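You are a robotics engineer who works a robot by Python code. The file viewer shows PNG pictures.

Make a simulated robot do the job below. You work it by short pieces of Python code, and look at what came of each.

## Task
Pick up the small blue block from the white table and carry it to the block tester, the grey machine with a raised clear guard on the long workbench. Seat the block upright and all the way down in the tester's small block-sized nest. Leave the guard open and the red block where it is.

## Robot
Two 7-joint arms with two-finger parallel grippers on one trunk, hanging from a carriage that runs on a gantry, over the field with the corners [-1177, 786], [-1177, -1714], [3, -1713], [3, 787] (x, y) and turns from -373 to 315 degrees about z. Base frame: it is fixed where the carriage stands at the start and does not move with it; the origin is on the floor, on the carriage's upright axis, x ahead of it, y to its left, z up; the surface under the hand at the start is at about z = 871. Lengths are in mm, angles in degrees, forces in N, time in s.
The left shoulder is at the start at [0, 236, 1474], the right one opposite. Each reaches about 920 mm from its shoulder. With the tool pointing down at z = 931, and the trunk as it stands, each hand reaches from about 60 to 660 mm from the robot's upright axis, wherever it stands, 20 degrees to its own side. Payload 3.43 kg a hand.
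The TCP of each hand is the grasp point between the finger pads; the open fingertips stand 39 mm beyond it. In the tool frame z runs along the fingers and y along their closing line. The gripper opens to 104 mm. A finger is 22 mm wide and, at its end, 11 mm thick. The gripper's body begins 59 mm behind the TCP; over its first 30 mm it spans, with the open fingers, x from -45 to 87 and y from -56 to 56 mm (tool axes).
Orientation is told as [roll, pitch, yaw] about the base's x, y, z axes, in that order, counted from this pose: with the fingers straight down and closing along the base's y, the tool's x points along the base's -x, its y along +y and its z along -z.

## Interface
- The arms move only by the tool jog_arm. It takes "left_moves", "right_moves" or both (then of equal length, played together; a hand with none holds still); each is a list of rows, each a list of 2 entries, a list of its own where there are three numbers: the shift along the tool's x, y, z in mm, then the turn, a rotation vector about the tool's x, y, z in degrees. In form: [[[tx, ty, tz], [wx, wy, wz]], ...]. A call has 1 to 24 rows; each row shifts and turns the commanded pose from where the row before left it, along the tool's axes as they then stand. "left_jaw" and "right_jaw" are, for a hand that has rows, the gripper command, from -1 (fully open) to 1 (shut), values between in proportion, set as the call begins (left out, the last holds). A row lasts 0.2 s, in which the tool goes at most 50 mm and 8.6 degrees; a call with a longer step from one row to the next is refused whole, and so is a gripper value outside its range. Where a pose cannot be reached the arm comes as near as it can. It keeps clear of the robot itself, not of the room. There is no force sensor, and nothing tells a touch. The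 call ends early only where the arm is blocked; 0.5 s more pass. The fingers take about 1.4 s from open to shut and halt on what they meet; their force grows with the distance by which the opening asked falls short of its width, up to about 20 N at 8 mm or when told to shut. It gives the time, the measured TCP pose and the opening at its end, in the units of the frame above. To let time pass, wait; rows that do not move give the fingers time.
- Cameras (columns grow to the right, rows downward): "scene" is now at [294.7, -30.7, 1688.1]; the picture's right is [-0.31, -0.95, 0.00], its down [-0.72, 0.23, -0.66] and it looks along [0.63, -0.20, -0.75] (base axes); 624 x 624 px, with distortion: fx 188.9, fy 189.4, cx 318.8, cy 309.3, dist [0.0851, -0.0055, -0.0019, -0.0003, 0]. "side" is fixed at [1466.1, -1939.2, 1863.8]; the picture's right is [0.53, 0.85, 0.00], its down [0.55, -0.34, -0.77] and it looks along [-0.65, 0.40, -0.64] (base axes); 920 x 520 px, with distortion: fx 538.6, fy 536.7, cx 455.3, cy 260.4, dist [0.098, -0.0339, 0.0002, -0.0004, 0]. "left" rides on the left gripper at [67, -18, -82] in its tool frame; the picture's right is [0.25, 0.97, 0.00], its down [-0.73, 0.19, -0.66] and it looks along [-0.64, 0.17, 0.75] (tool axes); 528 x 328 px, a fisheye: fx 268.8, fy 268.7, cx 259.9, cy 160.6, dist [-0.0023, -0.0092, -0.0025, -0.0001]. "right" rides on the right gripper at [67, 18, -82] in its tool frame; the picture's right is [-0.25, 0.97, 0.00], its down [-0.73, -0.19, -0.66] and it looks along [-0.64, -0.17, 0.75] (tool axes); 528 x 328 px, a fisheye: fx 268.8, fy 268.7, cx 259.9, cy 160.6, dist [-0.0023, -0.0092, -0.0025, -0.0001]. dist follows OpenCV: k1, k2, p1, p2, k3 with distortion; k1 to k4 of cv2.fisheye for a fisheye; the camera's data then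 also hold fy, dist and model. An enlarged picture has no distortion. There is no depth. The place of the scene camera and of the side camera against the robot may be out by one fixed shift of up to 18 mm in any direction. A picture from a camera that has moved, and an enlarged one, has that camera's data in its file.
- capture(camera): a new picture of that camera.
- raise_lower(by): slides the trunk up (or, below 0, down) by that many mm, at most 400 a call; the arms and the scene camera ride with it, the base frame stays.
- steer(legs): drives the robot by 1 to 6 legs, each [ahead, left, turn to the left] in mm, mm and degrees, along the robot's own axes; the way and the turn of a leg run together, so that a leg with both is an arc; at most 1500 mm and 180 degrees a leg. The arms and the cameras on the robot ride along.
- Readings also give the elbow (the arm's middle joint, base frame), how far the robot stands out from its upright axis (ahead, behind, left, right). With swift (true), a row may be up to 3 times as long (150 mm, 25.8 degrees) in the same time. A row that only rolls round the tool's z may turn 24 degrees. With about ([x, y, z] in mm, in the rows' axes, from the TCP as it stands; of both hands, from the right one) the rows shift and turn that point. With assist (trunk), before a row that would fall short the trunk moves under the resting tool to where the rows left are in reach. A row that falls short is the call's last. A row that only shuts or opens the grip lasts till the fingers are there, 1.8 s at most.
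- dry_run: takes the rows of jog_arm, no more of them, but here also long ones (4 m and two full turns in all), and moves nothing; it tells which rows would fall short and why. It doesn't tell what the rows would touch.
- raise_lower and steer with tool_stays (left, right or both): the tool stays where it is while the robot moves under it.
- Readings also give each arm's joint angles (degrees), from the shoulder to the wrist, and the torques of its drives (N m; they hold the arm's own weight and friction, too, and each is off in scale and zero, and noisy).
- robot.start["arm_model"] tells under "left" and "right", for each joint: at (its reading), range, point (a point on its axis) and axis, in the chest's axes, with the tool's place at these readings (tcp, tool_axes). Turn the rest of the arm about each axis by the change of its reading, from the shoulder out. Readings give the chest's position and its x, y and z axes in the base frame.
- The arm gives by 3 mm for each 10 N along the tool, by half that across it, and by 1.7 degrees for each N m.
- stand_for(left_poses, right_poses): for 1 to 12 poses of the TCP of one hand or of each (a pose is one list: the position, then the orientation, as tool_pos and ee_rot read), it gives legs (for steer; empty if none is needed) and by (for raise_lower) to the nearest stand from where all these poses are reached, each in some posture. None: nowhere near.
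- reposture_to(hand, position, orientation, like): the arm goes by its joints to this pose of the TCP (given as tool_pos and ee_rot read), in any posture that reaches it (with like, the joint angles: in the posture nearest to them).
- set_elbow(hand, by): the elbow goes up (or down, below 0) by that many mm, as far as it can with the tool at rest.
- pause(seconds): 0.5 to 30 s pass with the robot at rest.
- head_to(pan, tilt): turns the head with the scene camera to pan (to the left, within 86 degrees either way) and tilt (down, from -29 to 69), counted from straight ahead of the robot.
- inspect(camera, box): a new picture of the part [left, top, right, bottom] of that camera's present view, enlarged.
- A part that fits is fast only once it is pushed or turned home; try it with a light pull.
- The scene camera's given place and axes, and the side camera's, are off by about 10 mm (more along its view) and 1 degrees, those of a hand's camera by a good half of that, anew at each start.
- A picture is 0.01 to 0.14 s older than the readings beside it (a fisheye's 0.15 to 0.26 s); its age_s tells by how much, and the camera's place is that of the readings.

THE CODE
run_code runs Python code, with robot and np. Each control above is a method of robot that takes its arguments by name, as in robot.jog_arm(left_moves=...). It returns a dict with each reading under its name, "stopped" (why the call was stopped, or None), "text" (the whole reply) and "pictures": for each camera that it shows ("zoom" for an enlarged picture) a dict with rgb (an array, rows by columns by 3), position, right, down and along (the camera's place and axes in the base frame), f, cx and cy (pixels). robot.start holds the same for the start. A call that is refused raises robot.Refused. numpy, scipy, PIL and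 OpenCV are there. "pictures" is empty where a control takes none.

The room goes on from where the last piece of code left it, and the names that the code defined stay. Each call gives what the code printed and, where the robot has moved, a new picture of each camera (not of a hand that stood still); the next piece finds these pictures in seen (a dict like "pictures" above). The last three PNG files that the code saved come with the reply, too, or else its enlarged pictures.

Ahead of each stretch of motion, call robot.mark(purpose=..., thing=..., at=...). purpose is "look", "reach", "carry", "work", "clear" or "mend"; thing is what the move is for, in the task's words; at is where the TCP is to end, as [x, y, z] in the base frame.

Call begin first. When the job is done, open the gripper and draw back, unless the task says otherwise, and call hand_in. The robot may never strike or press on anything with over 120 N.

Request:
begin()

```text
The code runs in /workdir/runs/start0.
t: 0.0
left_tool_pos: [475.8, 27.7, 1132.2]
left_ee_rot: [0.0, -0.1, -0.1]
left_finger_gap: 104.1
left_joint angles: [-23.7, 17.6, 15.4, 84.7, 107.1, 162.5, 130.7]
left_joint torques: [0.58, 17.18, 14.14, 9.94, 0.02, -0.03, 0.04]
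left_elbow: [154.1, 167.2, 1208.5]
right_tool_pos: [367.7, -348.2, 1204.0]
right_ee_rot: [0.0, 0.1, -0.1]
right_finger_gap: 104.0
right_joint angles: [17.0, -43.0, 90.9, 70.2, 105.8, 163.9, 88.8]
right_joint torques: [-0.25, 8.76, 18.73, 9.7, 0.07, 0.06, -0.12]
right_elbow: [31.1, -244.7, 1278.3]
trunk travel left (down, up): [-488.0, 152.0]
robot x, y, heading: [-1.7, 0.4, -0.2]
stands out: [539.0, 191.0, 329.0, 414.0]
chest position: [0.9, -0.1, 1473.5]
chest axes: [[1.0, 0.0, 0.0], [0.0, 1.0, 0.0], [0.0, 0.0, 1.0]]
head pan, tilt: [-18.0, 48.9]
at 0 s; pictures: scene, right, left, side
```

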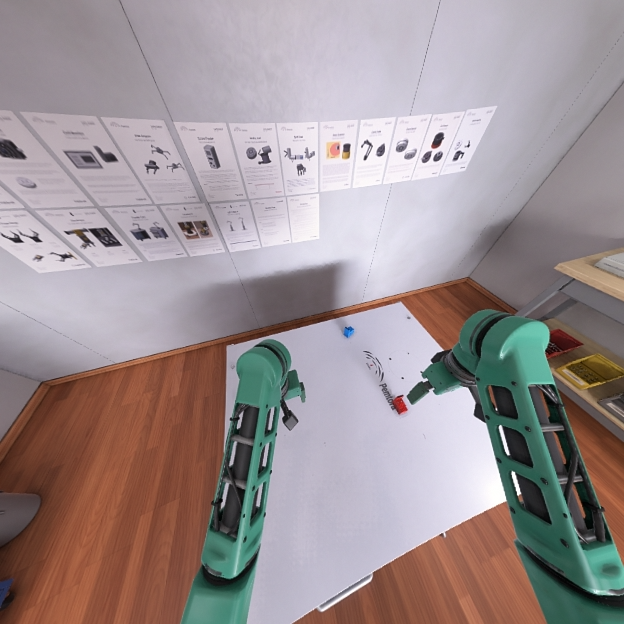

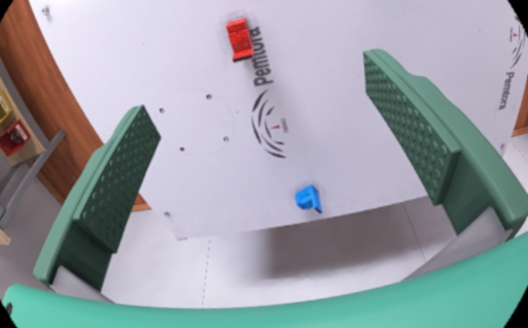

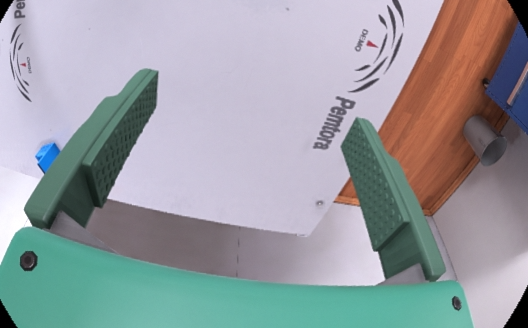

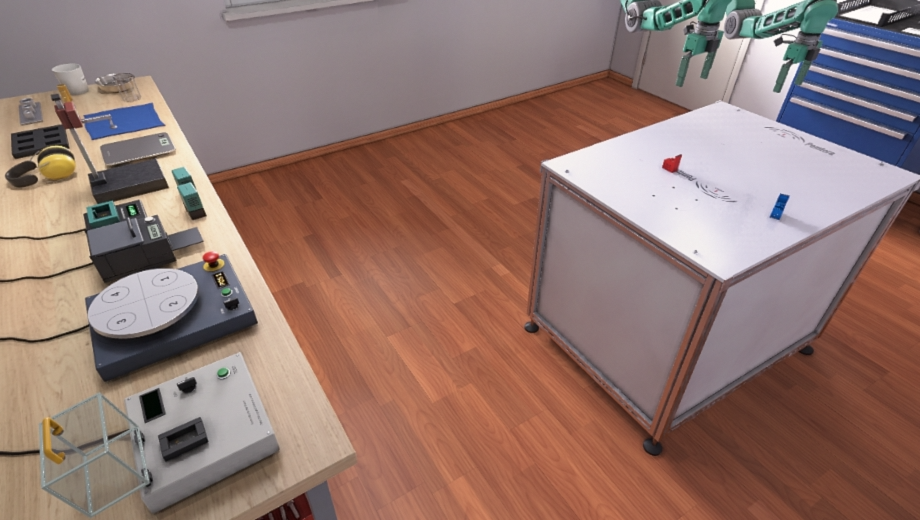

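```python
import json
print(robot.start.keys())
print(robot.start['text'] if 'text' in robot.start else None)
print(robot.start['arm_model'])
for k,v in robot.start['pictures'].items():
    print(k,{a:b for a,b in v.items() if a!='rgb'})
from PIL import Image
def save(p,name): Image.fromarray(np.asarray(p['rgb']).astype(np.uint8)).save(name)
z1=robot.inspect(camera='side',box=[30,340,290,520])
print(z1['text'])
z2=robot.inspect(camera='side',box=[740,180,820,230])
z3=robot.inspect(camera='right',box=[270,170,350,230])
```

```text
dict_keys(['stopped', 'text', 't', 'left_tool_pos', 'left_ee_rot', 'left_finger_gap', 'left_joint angles', 'left_joint torques', 'left_elbow', 'right_tool_pos', 'right_ee_rot', 'right_finger_gap', 'right_joint angles', 'right_joint torques', 'right_elbow', 'trunk travel left (down, up)', 'robot x, y, heading', 'stands out', 'chest position', 'chest axes', 'head pan, tilt', 'pictures', 'arm_model'])
t: 0.0
left_tool_pos: [475.8, 27.7, 1132.2]
left_ee_rot: [0.0, -0.1, -0.1]
left_finger_gap: 104.1
left_joint angles: [-23.7, 17.6, 15.4, 84.7, 107.1, 162.5, 130.7]
left_joint torques: [0.58, 17.18, 14.14, 9.94, 0.02, -0.03, 0.04]
left_elbow: [154.1, 167.2, 1208.5]
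right_tool_pos: [367.7, -348.2, 1204.0]
right_ee_rot: [0.0, 0.1, -0.1]
right_finger_gap: 104.0
right_joint angles: [17.0, -43.0, 90.9, 70.2, 105.8, 163.9, 88.8]
right_joint torques: [-0.25, 8.76, 18.73, 9.7, 0.07, 0.06, -0.12]
right_elbow: [31.1, -244.7, 1278.3]
trunk travel left (down, up): [-488.0, 152.0]
robot x, y, heading: [-1.7, 0.4, -0.2]
stands out: [539.0, 191.0, 329.0, 414.0]
chest position: [0.9, -0.1, 1473.5]
chest axes: [[1.0, 0.0, 0.0], [0.0, 1.0, 0.0], [0.0, 0.0, 1.0]]
head pan, tilt: [-18.0, 48.9]
{'left': {'at': [-23.69, 17.61, 15.38, 84.73, 107.06, 162.55, 130.75], 'range': [[-107.0, 107.0], [-66.0, 124.0], [-26.0, 95.0], [2.0, 147.0], [-164.0, 164.0], [-164.0, 164.0], [-172.0, 172.0]], 'point': [[0.0, 235.9, 102.8], [0.0, 235.9, 0.0], [44.8, 216.3, -154.1], [154.2, 168.2, -269.3], [267.9, 118.4, -246.5], [475.5, 27.3, -127.4], [475.5, 27.3, -197.4]], 'axis': [[0.0, 0.0, 1.0], [-0.4018, -0.9157, 0.0], [-0.4018, -0.9157, 0.0], [-0.4018, -0.9157, 0.0], [-0.8107, 0.3557, -0.4651], [-0.6559, 0.5653, 0.5002], [0.0001, 0.0, 1.0]], 'slides': [False, False, False, False, False, False, False], 'tcp': [475.5, 27.3, -341.9], 'tool_axes': [[-1.0, 0.0001, 0.0001], [0.0001, 1.0, 0.0], [-0.0001, 0.0, -1.0]]}, 'right': {'at': [16.99, -42.96, 90.86, 70.17, 105.84, 163.86, 88.85], 'range': [[-107.0, 107.0], [-66.0, 124.0], [-26.0, 95.0], [2.0, 147.0], [-164.0, 164.0], [-164.0, 164.0], [-172.0, 172.0]], 'point': [[0.0, -235.9, 102.8], [0.0, -235.9, 0.0], [-105.4, -203.7, -118.3], [33.4, -246.1, -198.9], [152.0, -282.3, -175.3], [368.1, -348.4, -54.8], [368.1, -348.4, -124.8]], 'axis': [[0.0, 0.0, -1.0], [-0.2922, -0.9564, 0.0], [-0.2922, -0.9564, 0.0], [-0.2922, -0.9564, 0.0], [0.8439, -0.2578, 0.4706], [0.866, -0.0175, -0.4997], [0.0005, 0.0001, -1.0]], 'slides': [False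, False, False, False, False, False, False], 'tcp': [368.2, -348.3, -269.3], 'tool_axes': [[-1.0, 0.0001, -0.0005], [0.0001, 1.0, 0.0001], [0.0005, 0.0001, -1.0]]}}
scene {'position': array([ 294.7,  -30.7, 1688.1]), 'right': array([-0.3083, -0.9513,  0.    ]), 'down': array([-0.7167,  0.2322, -0.6576]), 'along': array([ 0.6256, -0.2027, -0.7534]), 'f': 188.9, 'cx': 318.8, 'cy': 309.3, 'fy': 189.4, 'dist': array([ 0.0851, -0.0055, -0.0019, -0.0003,  0.    ]), 'model': 'radial', 'age_s': 0.045}
right {'position': array([ 300.1, -331.8, 1287.5]), 'right': array([ 2.527e-01,  9.675e-01, -6.000e-04]), 'down': array([ 0.7298, -0.1902,  0.6567]), 'along': array([ 0.6353, -0.1664, -0.7542]), 'f': 268.8, 'cx': 259.9, 'cy': 160.6, 'fy': 268.7, 'dist': array([-0.0023, -0.0092, -0.0025, -0.0001]), 'model': 'fisheye', 'age_s': 0.233}
left {'position': array([ 408.9,    8.4, 1216. ]), 'right': array([-2.530e-01,  9.674e-01,  9.000e-04]), 'down': array([0.7295, 0.1902, 0.6571]), 'along': array([ 0.6354,  0.1669, -0.7539]), 'f': 268.8, 'cx': 259.9, 'cy': 160.6, 'fy': 268.7, 'dist': array([-0.0023, -0.0092, -0.0025, -0.0001]), 'model': 'fisheye', 'age_s': 0.255}
side {'position': array([ 1466.1, -1939.2,  1863.8]), 'right': array([0.5259, 0.8506, 0.    ]), 'down': array([ 0.5477, -0.3386, -0.7651]), 'along': array([-0.6508,  0.4024, -0.6439]), 'f': 538.6, 'cx': 455.3, 'cy': 260.4, 'fy': 536.7, 'dist': array([ 0.098 , -0.0339,  0.0002, -0.0004,  0.    ]), 'model': 'radial', 'age_s': 0.119}
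2.92 times; it has an f, cx and cy of its own
at 0 s; pictures: 002_zoom.png, 003_zoom.png, 004_zoom.png
```

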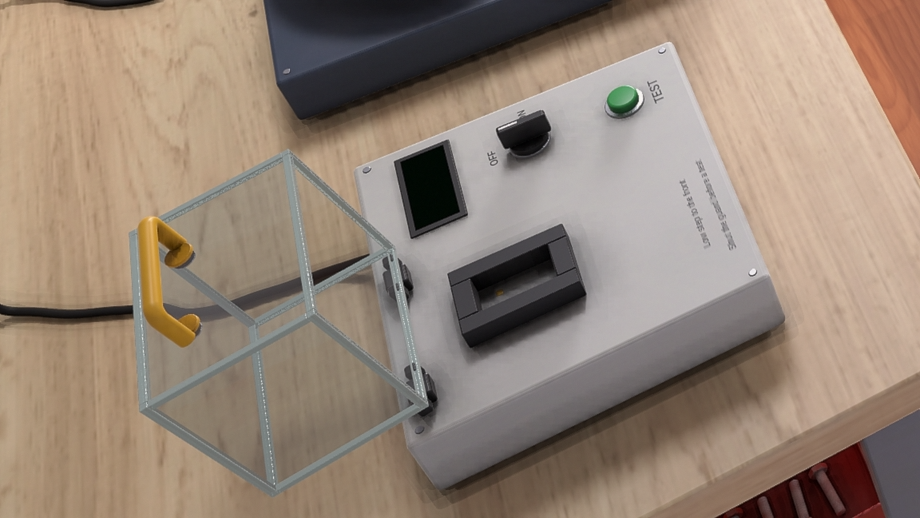

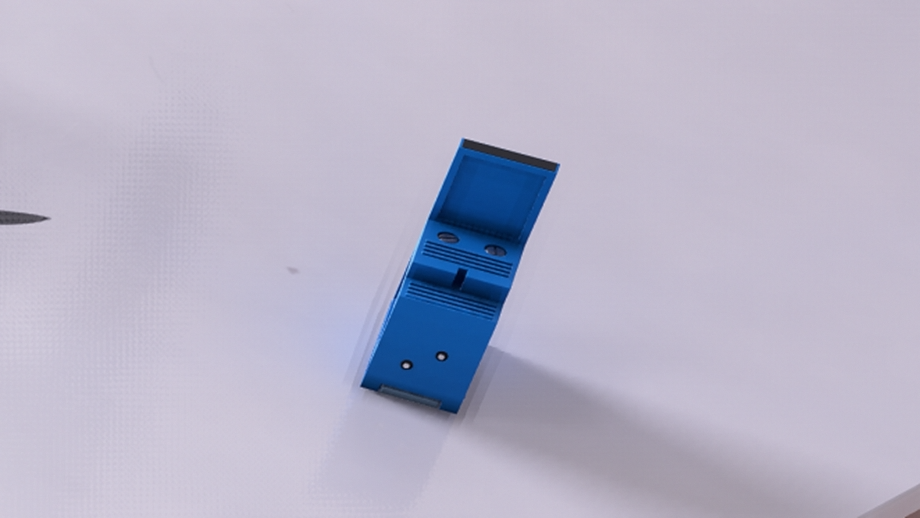

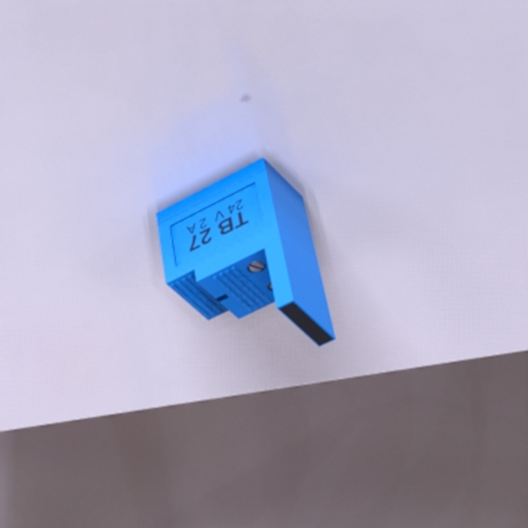

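```python
zb_side=z2['pictures']['zoom']; zb_right=z3['pictures']['zoom']; zt_side=z1['pictures']['zoom']
za=robot.inspect(camera='side',box=[215,380,285,440])['pictures']['zoom']
zn=robot.inspect(camera='side',box=[140,405,230,470])['pictures']['zoom']
zb_scene=robot.inspect(camera='scene',box=[328,311,368,351])['pictures']['zoom']
for z in (za,zn,zb_scene): print({a:b for a,b in z.items() if a!='rgb'}, z['rgb'].shape)
```

```text
{'position': array([ 1466.1, -1939.2,  1863.8]), 'right': array([0.5259, 0.8506, 0.    ]), 'down': array([ 0.5477, -0.3386, -0.7651]), 'along': array([-0.6508,  0.4024, -0.6439]), 'f': 4692.6, 'cx': 2212.1, 'cy': -1023.4, 'age_s': 0.119} (518, 920, 3)
{'position': array([ 1466.1, -1939.2,  1863.8]), 'right': array([0.5259, 0.8506, 0.    ]), 'down': array([ 0.5477, -0.3386, -0.7651]), 'along': array([-0.6508,  0.4024, -0.6439]), 'f': 4334.3, 'cx': 2569.1, 'cy': -1129.4, 'age_s': 0.119} (518, 920, 3)
{'position': array([ 294.7,  -30.7, 1688.1]), 'right': array([-0.3083, -0.9513,  0.    ]), 'down': array([-0.7167,  0.2322, -0.6576]), 'along': array([ 0.6256, -0.2027, -0.7534]), 'f': 2964.6, 'cx': -144.5, 'cy': -26.8, 'age_s': 0.045} (624, 624, 3)
at 0 s; pictures: 005_zoom.png, 006_zoom.png, 007_zoom.png
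```

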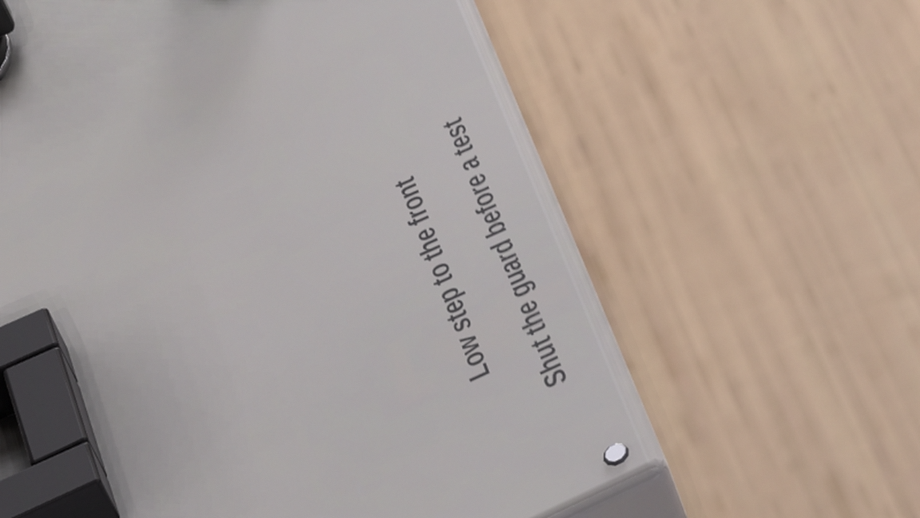

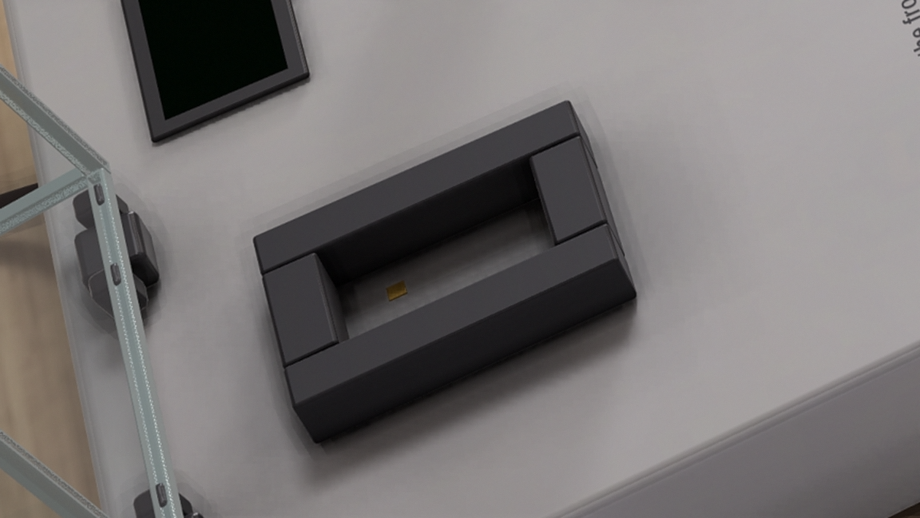

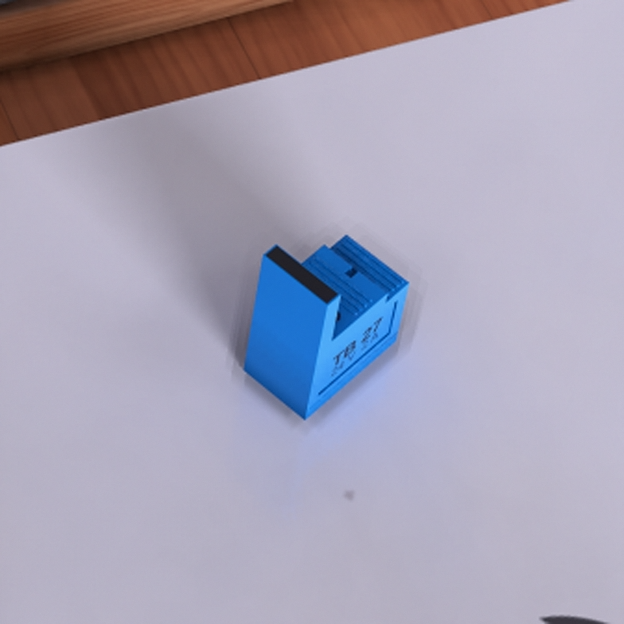

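```python
import cv2
from scipy.spatial.transform import Rotation as Rot
np.set_printoptions(precision=1,suppress=True)
def ray(p,u,v):
    if 'dist' in p and p.get('model'):
        K=np.array([[p['f'],0,p['cx']],[0,p['fy'],p['cy']],[0,0,1]])
        pt=np.array([[[u,v]]],float)
        if p['model']=='fisheye': x,y=cv2.fisheye.undistortPoints(pt,K,np.array(p['dist'],float))[0,0]
        else: x,y=cv2.undistortPointsIter(pt,K,np.array(p['dist'],float),None,None,(3,100,1e-9))[0,0]
    else:
        x=(u-p['cx'])/p['f']; y=(v-p['cy'])/p['f']
    d=x*np.array(p['right'])+y*np.array(p['down'])+np.array(p['along'])
    return np.array(p['position'],float),d/np.linalg.norm(d)
def onz(p,u,v,z):
    o,d=ray(p,u,v); return o+d*(z-o[2])/d[2]
def tri(*obs):
    A=np.zeros((3,3));b=np.zeros(3);rs=[]
    for p,u,v in obs:
        o,d=ray(p,u,v);M=np.eye(3)-np.outer(d,d);A+=M;b+=M@o;rs.append((o,M))
    X=np.linalg.solve(A,b)
    return X,[round(float(np.linalg.norm(M@(X-o))),1) for o,M in rs]
def proj(p,X):
    X=np.atleast_2d(X)-np.array(p['position'])
    c=np.stack([X@p['right'],X@p['down'],X@p['along']],1)
    if 'dist' in p and p.get('model'):
        K=np.array([[p['f'],0,p['cx']],[0,p['fy'],p['cy']],[0,0,1]])
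        if p['model']=='fisheye': return cv2.fisheye.projectPoints(c[None],np.zeros(3),np.zeros(3),K,np.array(p['dist'],float))[0][0]
        return cv2.projectPoints(c,np.zeros(3),np.zeros(3),K,np.array(p['dist'],float))[0][:,0]
    return np.stack([p['f']*c[:,0]/c[:,2]+p['cx'],p['f']*c[:,1]/c[:,2]+p['cy']],1)
print('B',tri((zb_scene,305,419),(zb_right,263,158)))
print('A',tri((zb_scene,244,369),(zb_right,303,197)))
print('C',tri((zb_scene,397,342),(zb_right,157,212),(zb_side,361,386)))
print('fin back label',tri((zb_scene,328,305),(zb_right,293,301),(zb_side,463,139)))
print('fin back other',tri((zb_scene,263,255),(zb_right,335,338),(zb_side,559,163)))
print('fin front label',tri((zb_scene,340,295),(zb_right,279,309),(zb_side,461,148)))
print('fin front other',tri((zb_scene,276,245),(zb_right,320,346),(zb_side,558,172)))
print('low label',tri((zb_scene,409,283),(zb_right,166,283),(zb_side,402,296)))
print('low other',tri((zb_scene,346,235),(zb_right,210,320),(zb_side,497,321)))
for n,p,pts in [('scene',zb_scene,[(244,369),(305,419),(397,342)]),('right',zb_right,[(303,197),(263,158),(157,212)]),('side',zb_side,[(361,386),(457,413)])]:
    print(n,[onz(p,u,v,871) for u,v in pts])
```

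```text
B (array([ 742.8, -327.6,  877.9]), [0.3, 0.3])
A (array([ 765.9, -316.1,  878.8]), [0.3, 0.3])
C (array([ 780.6, -372.8,  857.8]), [8.8, 3.2, 6.1])
fin back label (array([ 761.8, -330.7,  923. ]), [8.4, 5.2, 4.6])
fin back other (array([ 785.4, -318.8,  923.4]), [8.3, 5.2, 4.5])
fin front label (array([ 764.4, -335.8,  923.1]), [8.7, 5.3, 4.7])
fin front other (array([ 788.1, -324.3,  923.6]), [8.7, 5.2, 4.8])
low label (array([ 781.3, -372.8,  891.5]), [8.6, 3.6, 5.6])
low other (array([ 805. , -360.8,  892.3]), [8.7, 4.4, 5.1])
scene [array([ 770.2, -318.6,  871. ]), array([ 746.3, -329.8,  871. ]), array([ 764.4, -370.7,  871. ])]
right [array([ 775.2, -316.1,  871. ]), array([ 750.6, -327.8,  871. ]), array([ 769.7, -369.9,  871. ])]
side [array([ 794.7, -390.1,  871. ]), array([ 818.3, -378.1,  871. ])]
at 0 s; pictures: none, as the robot has not moved
```

```python
S=robot.start['pictures']
zw=robot.inspect(camera='scene',box=[534,220,624,310])['pictures']['zoom']
zw2=robot.inspect(camera='side',box=[290,420,390,490])['pictures']['zoom']
for z in (850,900,950,1000):
    print(z,[onz(zn,u,v,z) for u,v in [(254,238),(570,100),(619,258),(294,405)]],[onz(zn,u,v,z) for u,v in [(315,254),(531,155),(556,244),(339,343)]])
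```

```text
850 [array([  597., -2121.,   850.]), array([  597. , -2040.4,   850. ]), array([  653.9, -2040.4,   850. ]), array([  653.8, -2120.9,   850. ])] [array([  610.5, -2108.2,   850. ]), array([  609.3, -2053.2,   850. ]), array([  640.8, -2053.5,   850. ]), array([  641.3, -2107.8,   850. ])]
900 [array([  639.9, -2112. ,   900. ]), array([  639.9, -2035.4,   900. ]), array([  693.9, -2035.4,   900. ]), array([  693.8, -2111.9,   900. ])] [array([  652.7, -2099.9,   900. ]), array([  651.6, -2047.6,   900. ]), array([  681.5, -2047.9,   900. ]), array([  682. , -2099.5,   900. ])]
950 [array([  682.7, -2103.1,   950. ]), array([  682.8, -2030.4,   950. ]), array([  734. , -2030.4,   950. ]), array([  733.9, -2103. ,   950. ])] [array([  694.9, -2091.5,   950. ]), array([  693.8, -2042. ,   950. ]), array([  722.2, -2042.3,   950. ]), array([  722.6, -2091.1,   950. ])]
1000 [array([  725.6, -2094.1,  1000. ]), array([  725.6, -2025.5,  1000. ]), array([  774. , -2025.4,  1000. ]), array([  774., -2094.,  1000.])] [array([  737.1, -2083.2,  1000. ]), array([  736.1, -2036.3,  1000. ]), array([  762.9, -2036.6,  1000. ]), array([  763.3, -2082.8,  1000. ])]
at 0 s; pictures: 008_zoom.png, 009_zoom.png
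```

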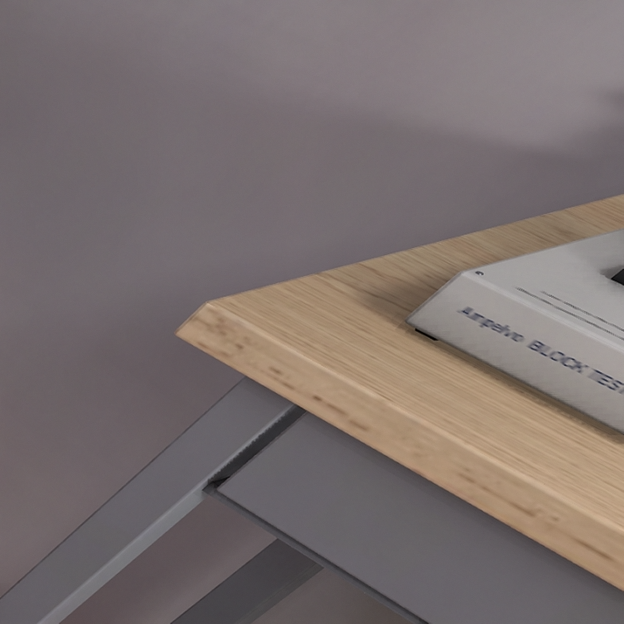

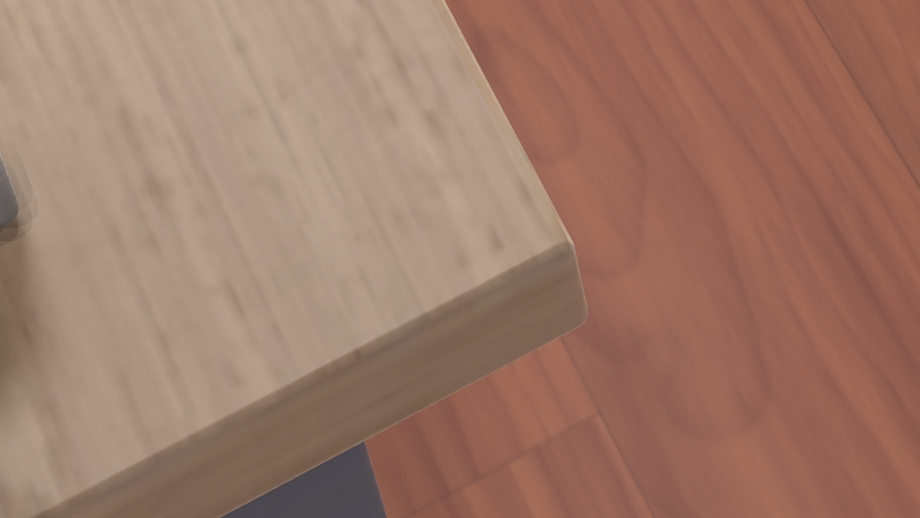

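```python
print('bench corner',tri((zw,211,302),(zw2,570,240)))
print('screw',tri((zw,479,273),(za,616,454)))
for z in (880,900,920):
    print(z,'tester top corners',[onz(zt_side,u,v,z) for u,v in [(356,166),(671,42),(768,275),(412,447)]])
    print(z,'screws',[onz(zt_side,u,v,z) for u,v in [(367,170),(661,50),(752,272),(419,430)]])
for u,v in [(541,162),(721,100),(724,282),(919,172)]:
    print('table',onz(S['side'],u,v,871))
for u,v in [(226,346),(402,301),(505,502),(250,622)]:
    print('table scene',onz(S['scene'],u,v,871))
print('red',onz(S['scene'],400,408,880))
import inspect as _i
print([m for m in dir(robot) if not m.startswith('_')])
```

```text
bench corner (array([  861.1, -1805. ,   880.8]), [7.7, 7.7])
screw (array([  774.9, -1934.6,   941.6]), [5.5, 5.5])
880 tester top corners [array([  489.5, -2158. ,   880. ]), array([  492.4, -1924.2,   880. ]), array([  743.1, -1923.5,   880. ]), array([  745.5, -2157.8,   880. ])]
880 screws [array([  497.7, -2151.5,   880. ]), array([  496.6, -1933.3,   880. ]), array([  734.8, -1932.4,   880. ]), array([  735.6, -2152. ,   880. ])]
900 tester top corners [array([  509.4, -2153.5,   900. ]), array([  512.2, -1924.5,   900. ]), array([  757.8, -1923.8,   900. ]), array([  760.1, -2153.3,   900. ])]
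900 screws [array([  517.4, -2147.2,   900. ]), array([  516.3, -1933.4,   900. ]), array([  749.6, -1932.5,   900. ]), array([  750.4, -2147.7,   900. ])]
920 tester top corners [array([  529.2, -2149.1,   920. ]), array([  532. , -1924.8,   920. ]), array([  772.5, -1924.2,   920. ]), array([  774.8, -2148.9,   920. ])]
920 screws [array([  537.1, -2142.8,   920. ]), array([  536. , -1933.5,   920. ]), array([  764.5, -1932.7,   920. ]), array([  765.3, -2143.4,   920. ])]
table [ 152.3 -760.5  871. ]
table [152.  204.8 871. ]
table [ 917.7 -753.9  871. ]
table [886.6 244.7 871. ]
table scene [887.7 247.1 871. ]
table scene [ 883.4 -735.   871. ]
table scene [ 113.6 -531.6  871. ]
table scene [147.4 176.6 871. ]
red [ 395.4 -389.   880. ]
['Refused', 'start']
at 0 s; pictures: none, as the robot has not moved
```

```python
from scipy.optimize import least_squares
# block model: origin centre bottom, a = toward low step, b = left of a
def blk(P,a,b,z):
    x,y,th=P[:3]; c,s=np.cos(th),np.sin(th)
    return np.array([x+a*c-b*s,y+a*s+b*c,871+z])
def res(P):
    L,W,H,h1,t,h2,a2=P[3:10]
    sh={'scene':P[10:13],'side':P[13:16],'right':np.zeros(3)}
    cams={'scene':zb_scene,'side':zb_side,'right':zb_right}
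    pts={'A':(-L/2,W/2,0),'B':(-L/2,-W/2,0),'C':(L/2,-W/2,0),'D':(L/2,W/2,0),
     'fbl':(-L/2,-W/2,H),'fbo':(-L/2,W/2,H),'ffl':(-L/2+t,-W/2,H),'ffo':(-L/2+t,W/2,H),'ll':(L/2,-W/2,h1),'lo':(L/2,W/2,h1),
     'fin0':(-L/2+t,-W/2,h2),'ml':(a2,-W/2,h2),'mo':(a2,W/2,h2)}
    obs=[('scene','A',244,369),('scene','B',305,419),('scene','C',397,342),('scene','fbl',328,305),('scene','fbo',263,255),('scene','ffl',340,295),('scene','ffo',276,245),('scene','ll',409,283),('scene','lo',346,235),('scene','fin0',333,339),('scene','mo',324,245),
     ('right','A',303,197),('right','B',263,158),('right','C',157,212),('right','fbl',293,301),('right','fbo',335,338),('right','ffl',279,309),('right','ffo',320,346),('right','ll',166,283),('right','lo',210,320),('right','fin0',265,248),('right','ml',196,281),('right','mo',239,318),
     ('side','C',361,386),('side','D',457,413),('side','fbl',463,139),('side','fbo',559,163),('side','ffl',461,148),('side','ffo',558,172),('side','fin0',429,218)]
    r=[]
    for c,n,u,v in obs:
        r+=list(proj(cams[c],blk(P,*pts[n])+sh[c])[0]-[u,v])
    r+=list(P[10:16]*0.1)
    return np.array(r)
f=least_squares(res,[772,-343,np.radians(-65),46,27,65,34,6,40,10,0,0,0,0,0,0])
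print(f.x,np.degrees(f.x[2]),np.abs(f.fun).max()); print(f.fun)
BP=f.x.copy()
print('wall',onz(S['scene'],300,322,0),onz(S['scene'],468,279,0),onz(S['scene'],42,382,0))
for n,uv,z in [('rod base',(97,180),930),('green',(185,190),920),('muffs',(55,165),950),('red stop',(212,260),980),('turntable',(143,300),970),('printer',(125,240),1000),('mug',(70,78),950)]:
    print(n,onz(S['side'],*uv,z))
for hand in('left','right'):
    for nm,pose in [('pick',[772,-343,933,0,0,115]),('place',[712,-2066,1000,0,0,-90])]:
        try:
            r=robot.stand_for(**{hand+'_poses':[pose,[pose[0],pose[1],pose[2]+80]+pose[3:]]}); print(hand,nm,r['text'])
        except Exception as e: print(hand,nm,e)
z=robot.inspect(camera='side',box=[0,50,260,260])
```

```text
[ 772.9 -342.8   -1.1   46.2   27.    65.3   33.2    6.    39.2   11.1
    4.8   -8.3  -17.1    5.9   20.6  -26.6] -64.51713234451202 3.2243475969432893
[-0.4  0.6 -0.   0.6 -1.8 -2.7  0.8  1.3  0.9  0.2  1.3  0.4  0.4 -0.4
 -0.  -0.7 -0.  -1.1 -1.7  3.2  0.5 -1.6 -0.3 -0.1  0.   0.2  1.5  1.3
 -1.  -0.7 -0.5  0.9 -2.4 -1.3 -0.7 -0.   1.7 -0.5 -0.1 -1.2  0.  -0.1
  1.5  0.7  0.7  0.5 -1.3 -0.1 -2.3  0.8  1.5 -1.6  1.8  1.   0.2 -1.4
 -0.2  1.2  0.2  0.   0.5 -0.8 -1.7  0.6  2.1 -2.7]
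wall [1582.2 -226.6    0. ] [ 1590.6 -2495.8     0. ] [1639.5 1877.5    0. ]
rod base [ -403.1 -2104.5   930. ]
green [ -226.7 -1889.5   920. ]
muffs [ -524.8 -2198.4   950. ]
red stop [  251.  -1904.3   980. ]
turntable [  304.7 -2068.7   970. ]
printer [   85.8 -2066.8  1000. ]
mug [-1283.  -2099.6   950. ]
left pick legs: [[0.0, -225.0, 0.0], [0.0, 0.0, -90.0]]
by: -200.0
left place legs: None
by: None
right pick legs: [[0.0, -150.0, 0.0], [0.0, 0.0, 60.0]]
by: -300.0
right place legs: None
by: None
at 0 s; pictures: scene, side, 014_zoom.png
```

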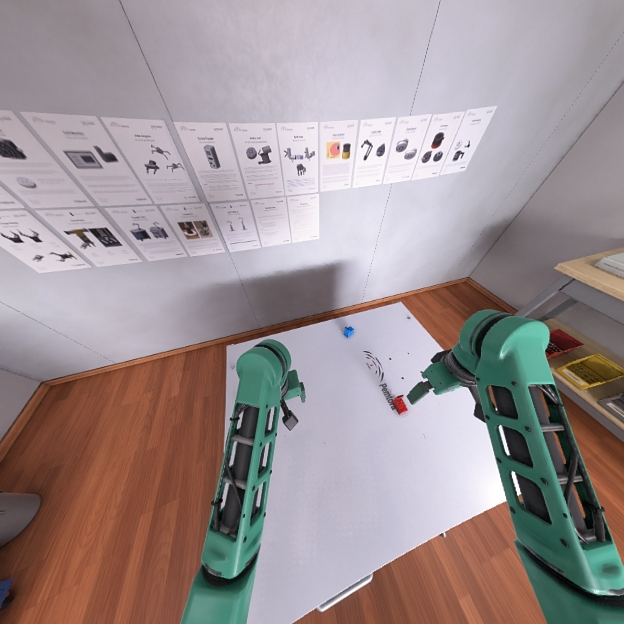

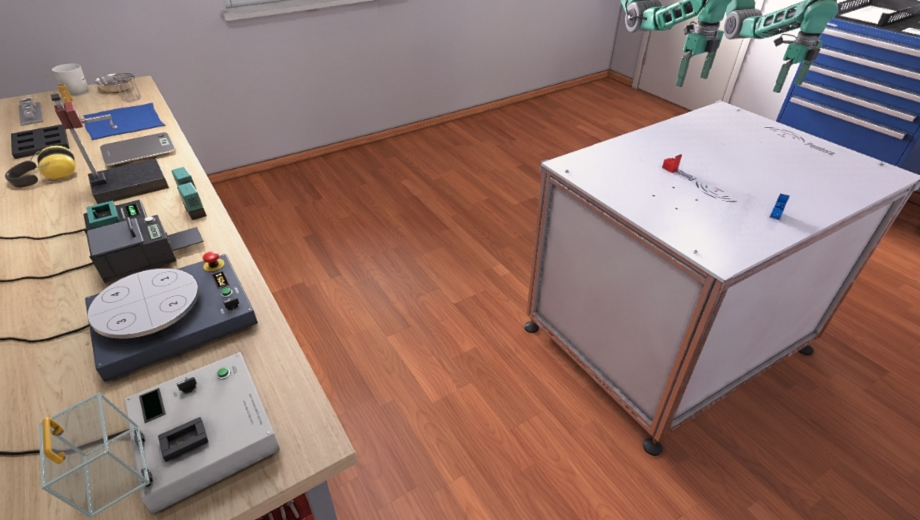

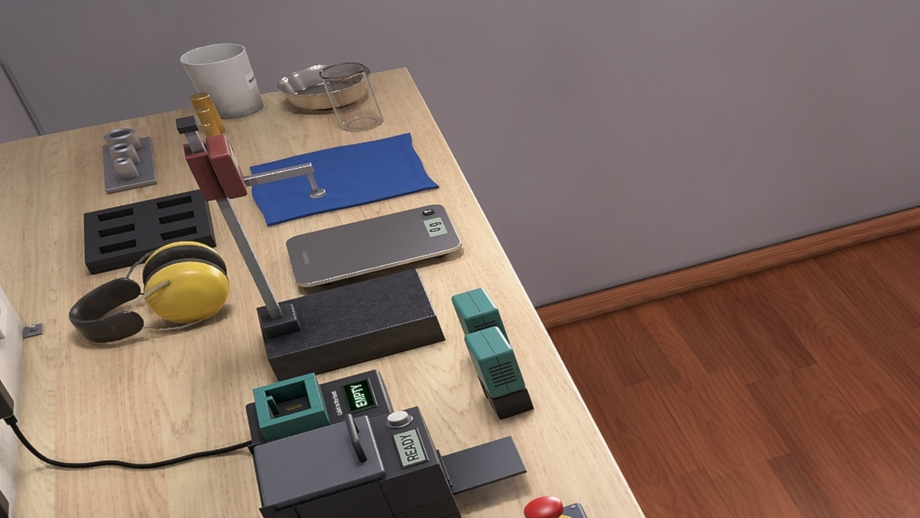

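```python
AM=robot.start['arm_model']
def fk(hand,q,pts=False):
    m=AM[hand]; R=np.eye(3); t=np.zeros(3); out=[]
    for i in range(7):
        a=np.array(m['axis'][i]);a=a/np.linalg.norm(a);p=np.array(m['point'][i])
        out.append(R@p+t)
        Ri=Rot.from_rotvec(a*np.radians(q[i]-m['at'][i])).as_matrix()
        t=R@(p-Ri@p)+t; R=R@Ri
    T=R@np.array(m['tcp'])+t; A=R@np.array(m['tool_axes']).T
    return (T,A,out) if pts else (T,A)
R0=np.diag([-1.,1,-1])
def Rz(d): return Rot.from_euler('z',d,degrees=True).as_matrix()
def toolR(rpy): return Rot.from_euler('xyz',rpy,degrees=True).as_matrix()@R0
def ik(hand,stand,pos,rpy,q0,w=0.02):
    x,y,h,zc=stand
    p=Rz(-h)@(np.array(pos,float)-[x,y,zc]); Rt=Rz(-h)@toolR(rpy)
    rg=np.array(AM[hand]['range']); q0=np.clip(q0,rg[:,0]+.1,rg[:,1]-.1)
    def r(q):
        T,A=fk(hand,q); return np.r_[T-p,np.degrees(Rot.from_matrix(A@Rt.T).as_rotvec())*3,(q-q0)*w]
    s=least_squares(r,q0,bounds=(rg[:,0],rg[:,1]))
    return s.x,np.linalg.norm(s.fun[:6])
for hand,stands_pick,stands_place in [('right',[(0,-343,70),(0,-250,60),(0,-150,60)],[(0,-1710,40),(0,-1710,60),(0,-1710,70)]),('left',[(0,-343,-90),(0,-225,-100)],[(0,-1710,-90),(0,-1710,-120)])]:
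    for dz in (0,-100,-150,-200):
        for st in stands_pick:
            q0=np.array(AM[hand]['at']); q0[6]=0 if hand=='right' else -100; q0[5]=100
            q,e=ik(hand,(*st,1473.5+dz),[772,-343,933],[0,0,115],q0); print(hand,'pick',dz,st,q,round(e,1))
        for st in stands_place:
            for j7 in ((-150,150) if hand=='right' else (50,)):
                q0=np.array(AM[hand]['at']); q0[6]=j7; q0[5]=100
                q,e=ik(hand,(*st,1473.5+dz),[712,-2066,1000],[0,0,-90],q0); print(hand,'   place',dz,st,q,round(e,1))
```

```text
right pick 0 (0, -343, 70) [ 61.7  14.6  36.8  29.2 150.6  96.7  44. ] 0.0
right pick 0 (0, -250, 60) [ 57.5  19.3  33.1  27.3 151.2  95.4  38.7] 0.0
right pick 0 (0, -150, 60) [ 67.5  21.1  31.8  26.3 151.5  94.8  28.9] 0.0
right    place 0 (0, -1710, 40) [  57.4   19.7   40.    27.2  146.8  105.2 -140.6] 0.0
right    place 0 (0, -1710, 40) [ 59.5  42.2 -13.   69.9 120.5 148.7 172. ] 92.9
right    place 0 (0, -1710, 60) [  85.1    9.9   48.5   30.3  145.7  107.5 -149.4] 0.0
right    place 0 (0, -1710, 60) [ 87.1  37.9 -13.   74.6 124.5 144.  172. ] 68.4
right    place 0 (0, -1710, 70) [  99.3   10.4   48.2   29.8  145.8  107.3 -153.5] 0.0
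right    place 0 (0, -1710, 70) [101.3  37.7 -13.   74.2 128.2 139.4 172. ] 60.7
right pick -100 (0, -343, 70) [ 61.7   7.2  51.9  34.5 142.1 114.5  35.5] 0.0
right pick -100 (0, -250, 60) [ 57.5  11.2  49.1  32.4 142.7 113.3  30.3] 0.0
right pick -100 (0, -150, 60) [ 67.5  12.6  48.5  31.1 143.1 112.7  20.6] 0.0
right    place -100 (0, -1710, 40) [  57.4   16.    53.3   29.2  137.9  122.  -149.5] 0.0
right    place -100 (0, -1710, 40) [ 57.7  44.8 -13.   77.8 105.3 164.  172. ] 42.2
right    place -100 (0, -1710, 60) [  85.1    6.8   61.3   31.7  136.7  124.1 -158.4] 0.0
right    place -100 (0, -1710, 60) [ 85.3  39.2 -12.9  85.4 110.2 159.  172. ] 22.2
right    place -100 (0, -1710, 70) [  99.3    7.3   61.2   31.1  136.9  123.8 -162.4] 0.0
right    place -100 (0, -1710, 70) [ 99.5  38.9 -12.8  85.4 114.1 154.6 172. ] 17.3
right pick -150 (0, -343, 70) [ 61.7   6.   57.6  35.6 137.3 123.1  30.6] 0.0
right pick -150 (0, -250, 60) [ 57.5   9.9  55.   33.5 138.  121.9  25.5] 0.0
right pick -150 (0, -150, 60) [ 67.5  11.3  54.5  32.1 138.4 121.1  15.9] 0.0
right    place -150 (0, -1710, 40) [  57.4   16.6   58.5   28.4  132.9  130.1 -154.5] 0.0
right    place -150 (0, -1710, 40) [ 57.6  45.7 -12.8  82.2 104.9 164.  172. ] 22.1
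right    place -150 (0, -1710, 60) [  85.1    7.4   66.9   30.3  131.6  132.1 -163.5] 0.0
right    place -150 (0, -1710, 60) [ 85.1  34.8  -2.8  85.6 107.2 162.4 172. ] 0.4
right    place -150 (0, -1710, 70) [  99.3    7.9   66.9   29.7  131.9  131.7 -167.5] 0.0
right    place -150 (0, -1710, 70) [ 99.3  27.8  12.3  76.3 111.3 157.9 172. ] 0.1
right pick -200 (0, -343, 70) [ 61.7   6.3  62.7  35.5 131.8 131.8  25.2] 0.0
right pick -200 (0, -250, 60) [ 57.5  10.2  60.1  33.4 132.7 130.4  20.3] 0.0
right pick -200 (0, -150, 60) [ 67.5  11.5  59.8  31.8 133.3 129.5  10.8] 0.0
right    place -200 (0, -1710, 40) [  57.4   18.7   63.2   26.   127.5  138.  -159.8] 0.0
right    place -200 (0, -1710, 40) [ 57.5  31.5  22.1  64.4 104.6 164.  172. ] 18.0
right    place -200 (0, -1710, 60) [  85.1    9.5   72.4   26.9  126.2  139.8 -168.9] 0.0
right    place -200 (0, -1710, 60) [ 85.1  18.3  42.1  57.3 107.1 162.5 172. ] 0.0
right    place -200 (0, -1710, 70) [  99.3    9.8   73.8   24.4  127.3  138.3 -172. ] 0.0
right    place -200 (0, -1710, 70) [ 99.3  16.8  46.9  52.7 111.3 157.9 172. ] 0.0
left pick 0 (0, -343, -90) [ 90.   21.3   3.3  64.4 145.4 108.1 -99.6] 0.0
left pick 0 (0, -225, -100) [ 91.9  23.7   2.4  62.1 146.  107.  -90.9] 0.0
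left    place 0 (0, -1710, -90) [ 53.2  34.1   2.   57.  142.4 114.   89.2] 0.0
left    place 0 (0, -1710, -120) [ 94.9  24.9   5.6  66.5 139.3 119.6  74.4] 0.0
left pick -100 (0, -343, -90) [  90.    17.6   11.9   73.9  133.1  129.9 -111.9] 0.0
left pick -100 (0, -225, -100) [  91.9   19.9   10.6   72.2  133.7  128.8 -103.1] 0.0
left    place -100 (0, -1710, -90) [ 53.2  32.6   9.3  64.8 129.  135.9  75.8] 0.0
left    place -100 (0, -1710, -120) [ 94.9  23.6  14.5  71.9 124.5 142.1  59.6] 0.0
left pick -150 (0, -343, -90) [  90.    16.3   18.6   74.6  125.2  141.2 -119.8] 0.0
left pick -150 (0, -225, -100) [  91.9   18.9   16.5   73.5  126.   140.1 -110.9] 0.0
left    place -150 (0, -1710, -90) [ 53.2  32.8  14.7  65.  120.4 147.3  67.2] 0.0
left    place -150 (0, -1710, -120) [ 94.9  21.9  24.8  68.3 115.1 153.7  50.2] 0.0
left pick -200 (0, -343, -90) [  90.    13.1   31.7   69.4  116.9  151.5 -128.1] 0.0
left pick -200 (0, -225, -100) [  91.9   16.5   27.8   69.7  117.3  151.  -119.5] 0.0
left    place -200 (0, -1710, -90) [ 53.2  31.3  26.4  58.8 111.2 158.   58. ] 0.0
left    place -200 (0, -1710, -120) [ 94.9  17.5  44.1  55.7 108.7 160.8  43.8] 0.0
at 0 s; pictures: none, as the robot has not moved
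```

```python
def pose(r,hand='right'): return np.array(r[hand+'_tool_pos'],float),toolR(r[hand+'_ee_rot'])
def leg(st,goal):
    th=np.radians(goal[2]-st[2]); d=(Rz(-st[2])@np.array([goal[0]-st[0],goal[1]-st[1],0]))[:2]
    V=np.eye(2) if abs(th)<1e-6 else np.array([[np.sin(th),-(1-np.cos(th))],[1-np.cos(th),np.sin(th)]])/th
    a=np.linalg.solve(V,d); return [float(a[0]),float(a[1]),float(goal[2]-st[2])]
def rows_from(poses):
    out=[]
    for (p0,Ra),(p1,Rb) in zip(poses[:-1],poses[1:]):
        out.append([[float(v) for v in Ra.T@(p1-p0)],[float(v) for v in np.degrees(Rot.from_matrix(Ra.T@Rb).as_rotvec())]])
    return out
def ease(n,ramp=2):
    w=np.array([min(1,(i+1)/(ramp+1),(n-i)/(ramp+1)) for i in range(n)]); return np.r_[0,np.cumsum(w)/w.sum()]
def path(p0,Ra,p1,Rb,step=40,turn=8,ctrl=None,ramp=2):
    p1=np.array(p1,float); rv=Rot.from_matrix(Rb@Ra.T).as_rotvec()
    for n in range(1,60):
        ps=[]
        for s in ease(n,ramp):
            p=p0+(p1-p0)*s if ctrl is None else (1-s)**2*p0+2*s*(1-s)*np.array(ctrl)+s*s*p1
            ps.append((p,Rot.from_rotvec(rv*s).as_matrix()@Ra))
        rows=rows_from(ps)
        if max(np.linalg.norm(r[0]) for r in rows)<=step and max(np.linalg.norm(r[1]) for r in rows)<=turn: return rows
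def show(r):
    print('stopped',r['stopped'],{k:r[k] for k in ['t','right_tool_pos','right_ee_rot','right_finger_gap','right_joint angles','right_joint torques','robot x, y, heading','chest position']})
robot.mark(purpose='reach',thing='small blue block',at=[773,-343,933])
L=leg(robot.start['robot x, y, heading'],(-2,-300,55)); print(L)
r=robot.steer(legs=[L]); print(r['text'])
r=robot.head_to(pan=-80,tilt=48); show(r)
```

```text
[-144.01579430110056, -277.15683028075233, 55.2]
t: 2.9
left_tool_pos: [257.8, 91.1, 1133.9]
left_ee_rot: [0.0, 0.0, 53.4]
left_finger_gap: 104.1
left_joint angles: [-23.7, 17.6, 15.4, 84.7, 107.1, 162.5, 130.8]
left_joint torques: [0.94, 18.21, 14.31, 10.15, -0.06, 0.11, 0.0]
left_elbow: [-46.5, -79.9, 1203.3]
right_tool_pos: [495.3, -218.4, 1204.6]
right_ee_rot: [-0.1, 0.0, 53.5]
right_finger_gap: 104.0
right_joint angles: [17.0, -43.0, 90.9, 70.2, 105.8, 163.9, 88.8]
right_joint torques: [0.01, 9.02, 18.01, 9.5, 0.07, 0.04, -0.03]
right_elbow: [217.8, -427.1, 1276.9]
trunk travel left (down, up): [-488.0, 152.0]
robot x, y, heading: [-3.5, -310.3, 53.7]
stands out: [539.0, 191.0, 329.0, 414.0]
chest position: [-2.0, -308.2, 1475.0]
chest axes: [[0.5945, 0.8041, 0.0001], [-0.8041, 0.5945, 0.0001], [0.0, -0.0002, 1.0]]
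head pan, tilt: [-18.0, 48.9]
stopped None {'t': 4.6, 'right_tool_pos': [495.4, -218.7, 1204.6], 'right_ee_rot': [-0.1, 0.0, 53.5], 'right_finger_gap': 104.0, 'right_joint angles': [17.0, -43.0, 90.9, 70.2, 105.8, 163.9, 88.8], 'right_joint torques': [-0.07, 8.69, 18.33, 9.36, 0.08, -0.02, -0.04], 'robot x, y, heading': [-3.4, -310.6, 53.7], 'chest position': [-1.9, -308.6, 1475.0]}
at 5 s; pictures: scene, right, left, side
```

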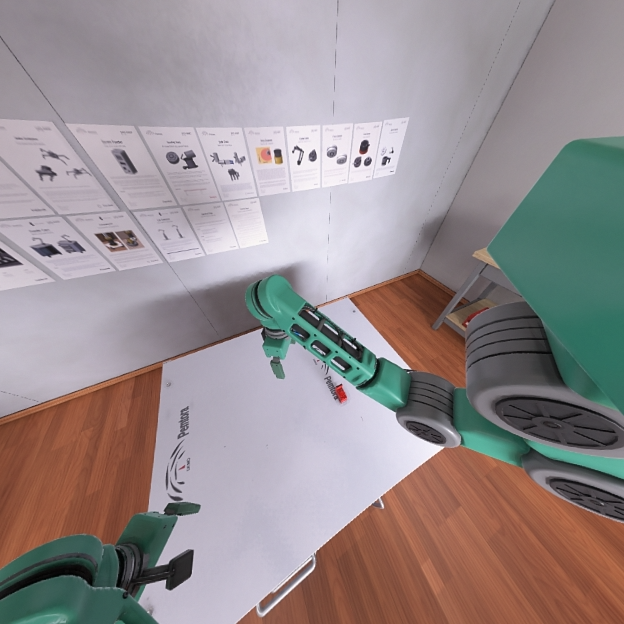

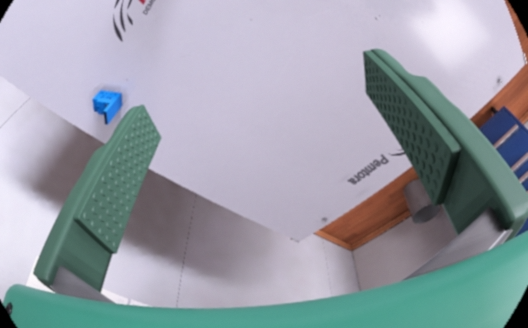

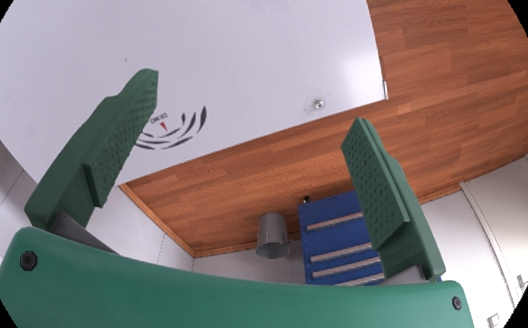

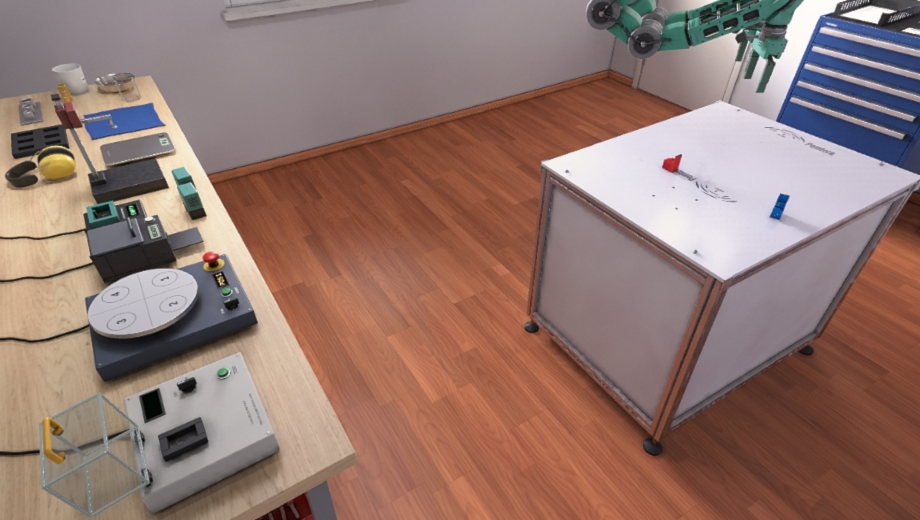

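```python
r1=r
zb2=robot.inspect(camera='right',box=[78,75,138,135])['pictures']['zoom']
zf1=robot.inspect(camera='right',box=[110,90,180,160])['pictures']['zoom']
zf2=robot.inspect(camera='right',box=[345,35,415,105])['pictures']['zoom']
p0,Ra=pose(r)
rows=path(p0,Ra,[773,-343,1010],toolR([0,0,115.5]),ctrl=[760,-337,1130])
print(len(rows)); print(robot.dry_run(right_moves=rows+[[[0,0,77],[0,0,0]]])['text'])
```

```text
16
every row is in reach
at 5 s; pictures: scene, side, 019_zoom.png, 020_zoom.png, 021_zoom.png
```

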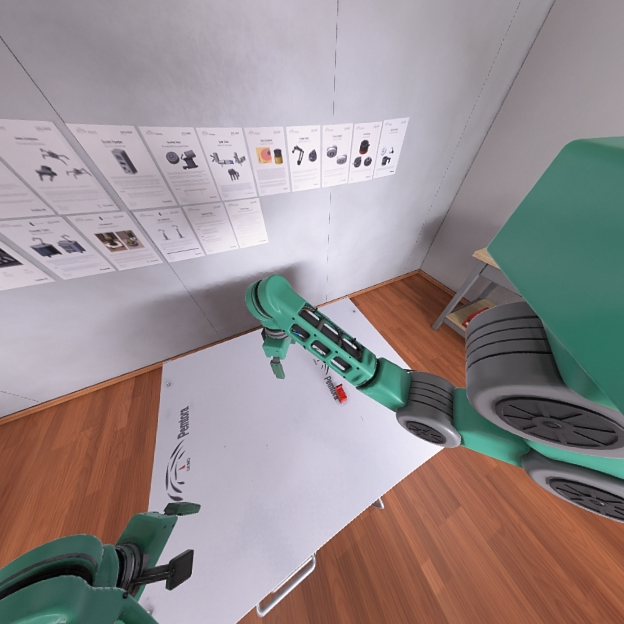

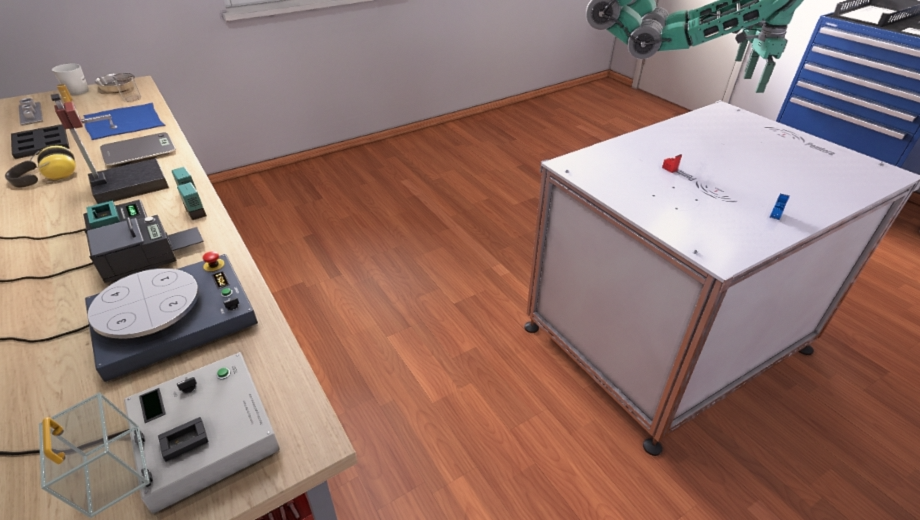

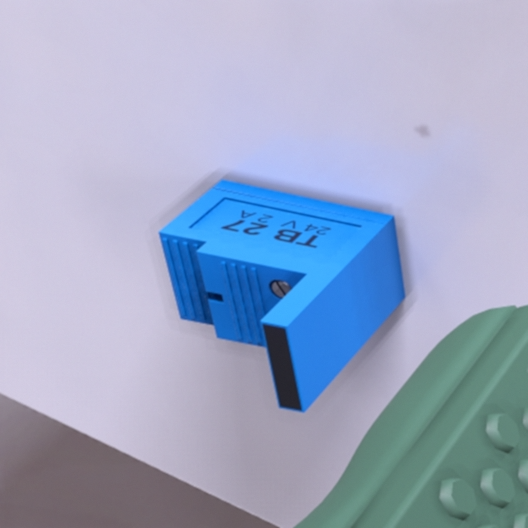

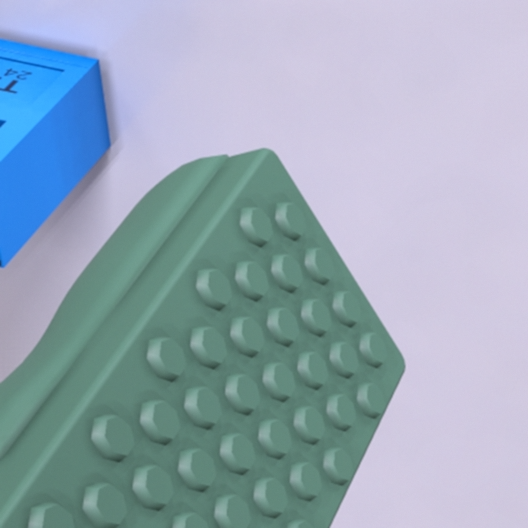

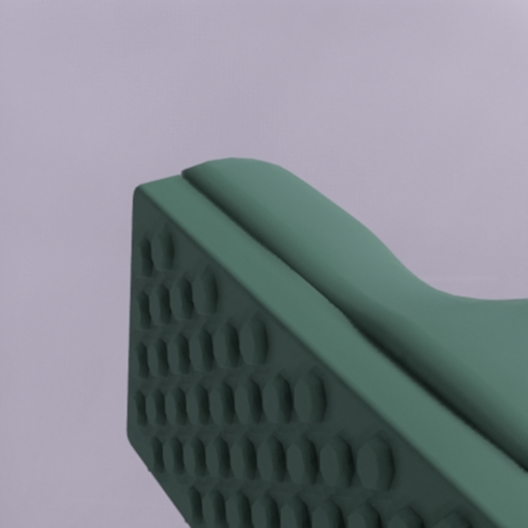

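```python
def intool(p,r):
    t,R=pose(r); q=dict(p)
    q['position']=R.T@(np.array(p['position'])-t)
    for k in('right','down','along'): q[k]=R.T@np.array(p[k])
    return q
def onaxis(p,u,v,ax,val):
    o,d=ray(p,u,v); return o+d*(val-o[ax])/d[ax]
a=intool(zf1,r1);b=intool(zf2,r1)
print(a['position'])
print([onaxis(a,u,v,1,-52.7) for u,v in[(272,149),(406,368)]],[onaxis(b,u,v,1,52.7) for u,v in[(134,188),(127,438)]])
print([onz(zb2,u,v,871) for u,v in[(405,298),(393,215),(222,180)]])
robot.mark(purpose='reach',thing='small blue block',at=[773,-343,933])
r=robot.jog_arm(right_moves=rows,right_jaw=0.0); show(r); r2=r
```

```text
[ 67.2  16.5 -82.7]
[array([ 24.8, -52.7,  26. ]), array([  3.7, -52.7,  25.5])] [array([23.3, 52.7, 29.2]), array([ 1.6, 52.7, 29.7])]
[array([ 781.8, -327.5,  871. ]), array([ 756.2, -339.4,  871. ]), array([ 776.6, -382.2,  871. ])]
stopped None {'t': 8.3, 'right_tool_pos': [775.5, -342.3, 1010.4], 'right_ee_rot': [0.0, -0.1, 115.7], 'right_finger_gap': 52.0, 'right_joint angles': [43.4, 23.3, 36.7, 27.5, 146.6, 106.0, 41.0], 'right_joint torques': [-0.51, 20.01, 19.89, 9.94, 0.02, -0.07, -0.02], 'robot x, y, heading': [-3.4, -310.6, 53.7], 'chest position': [-3.3, -308.4, 1475.3]}
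at 8 s; pictures: scene, right, side
```

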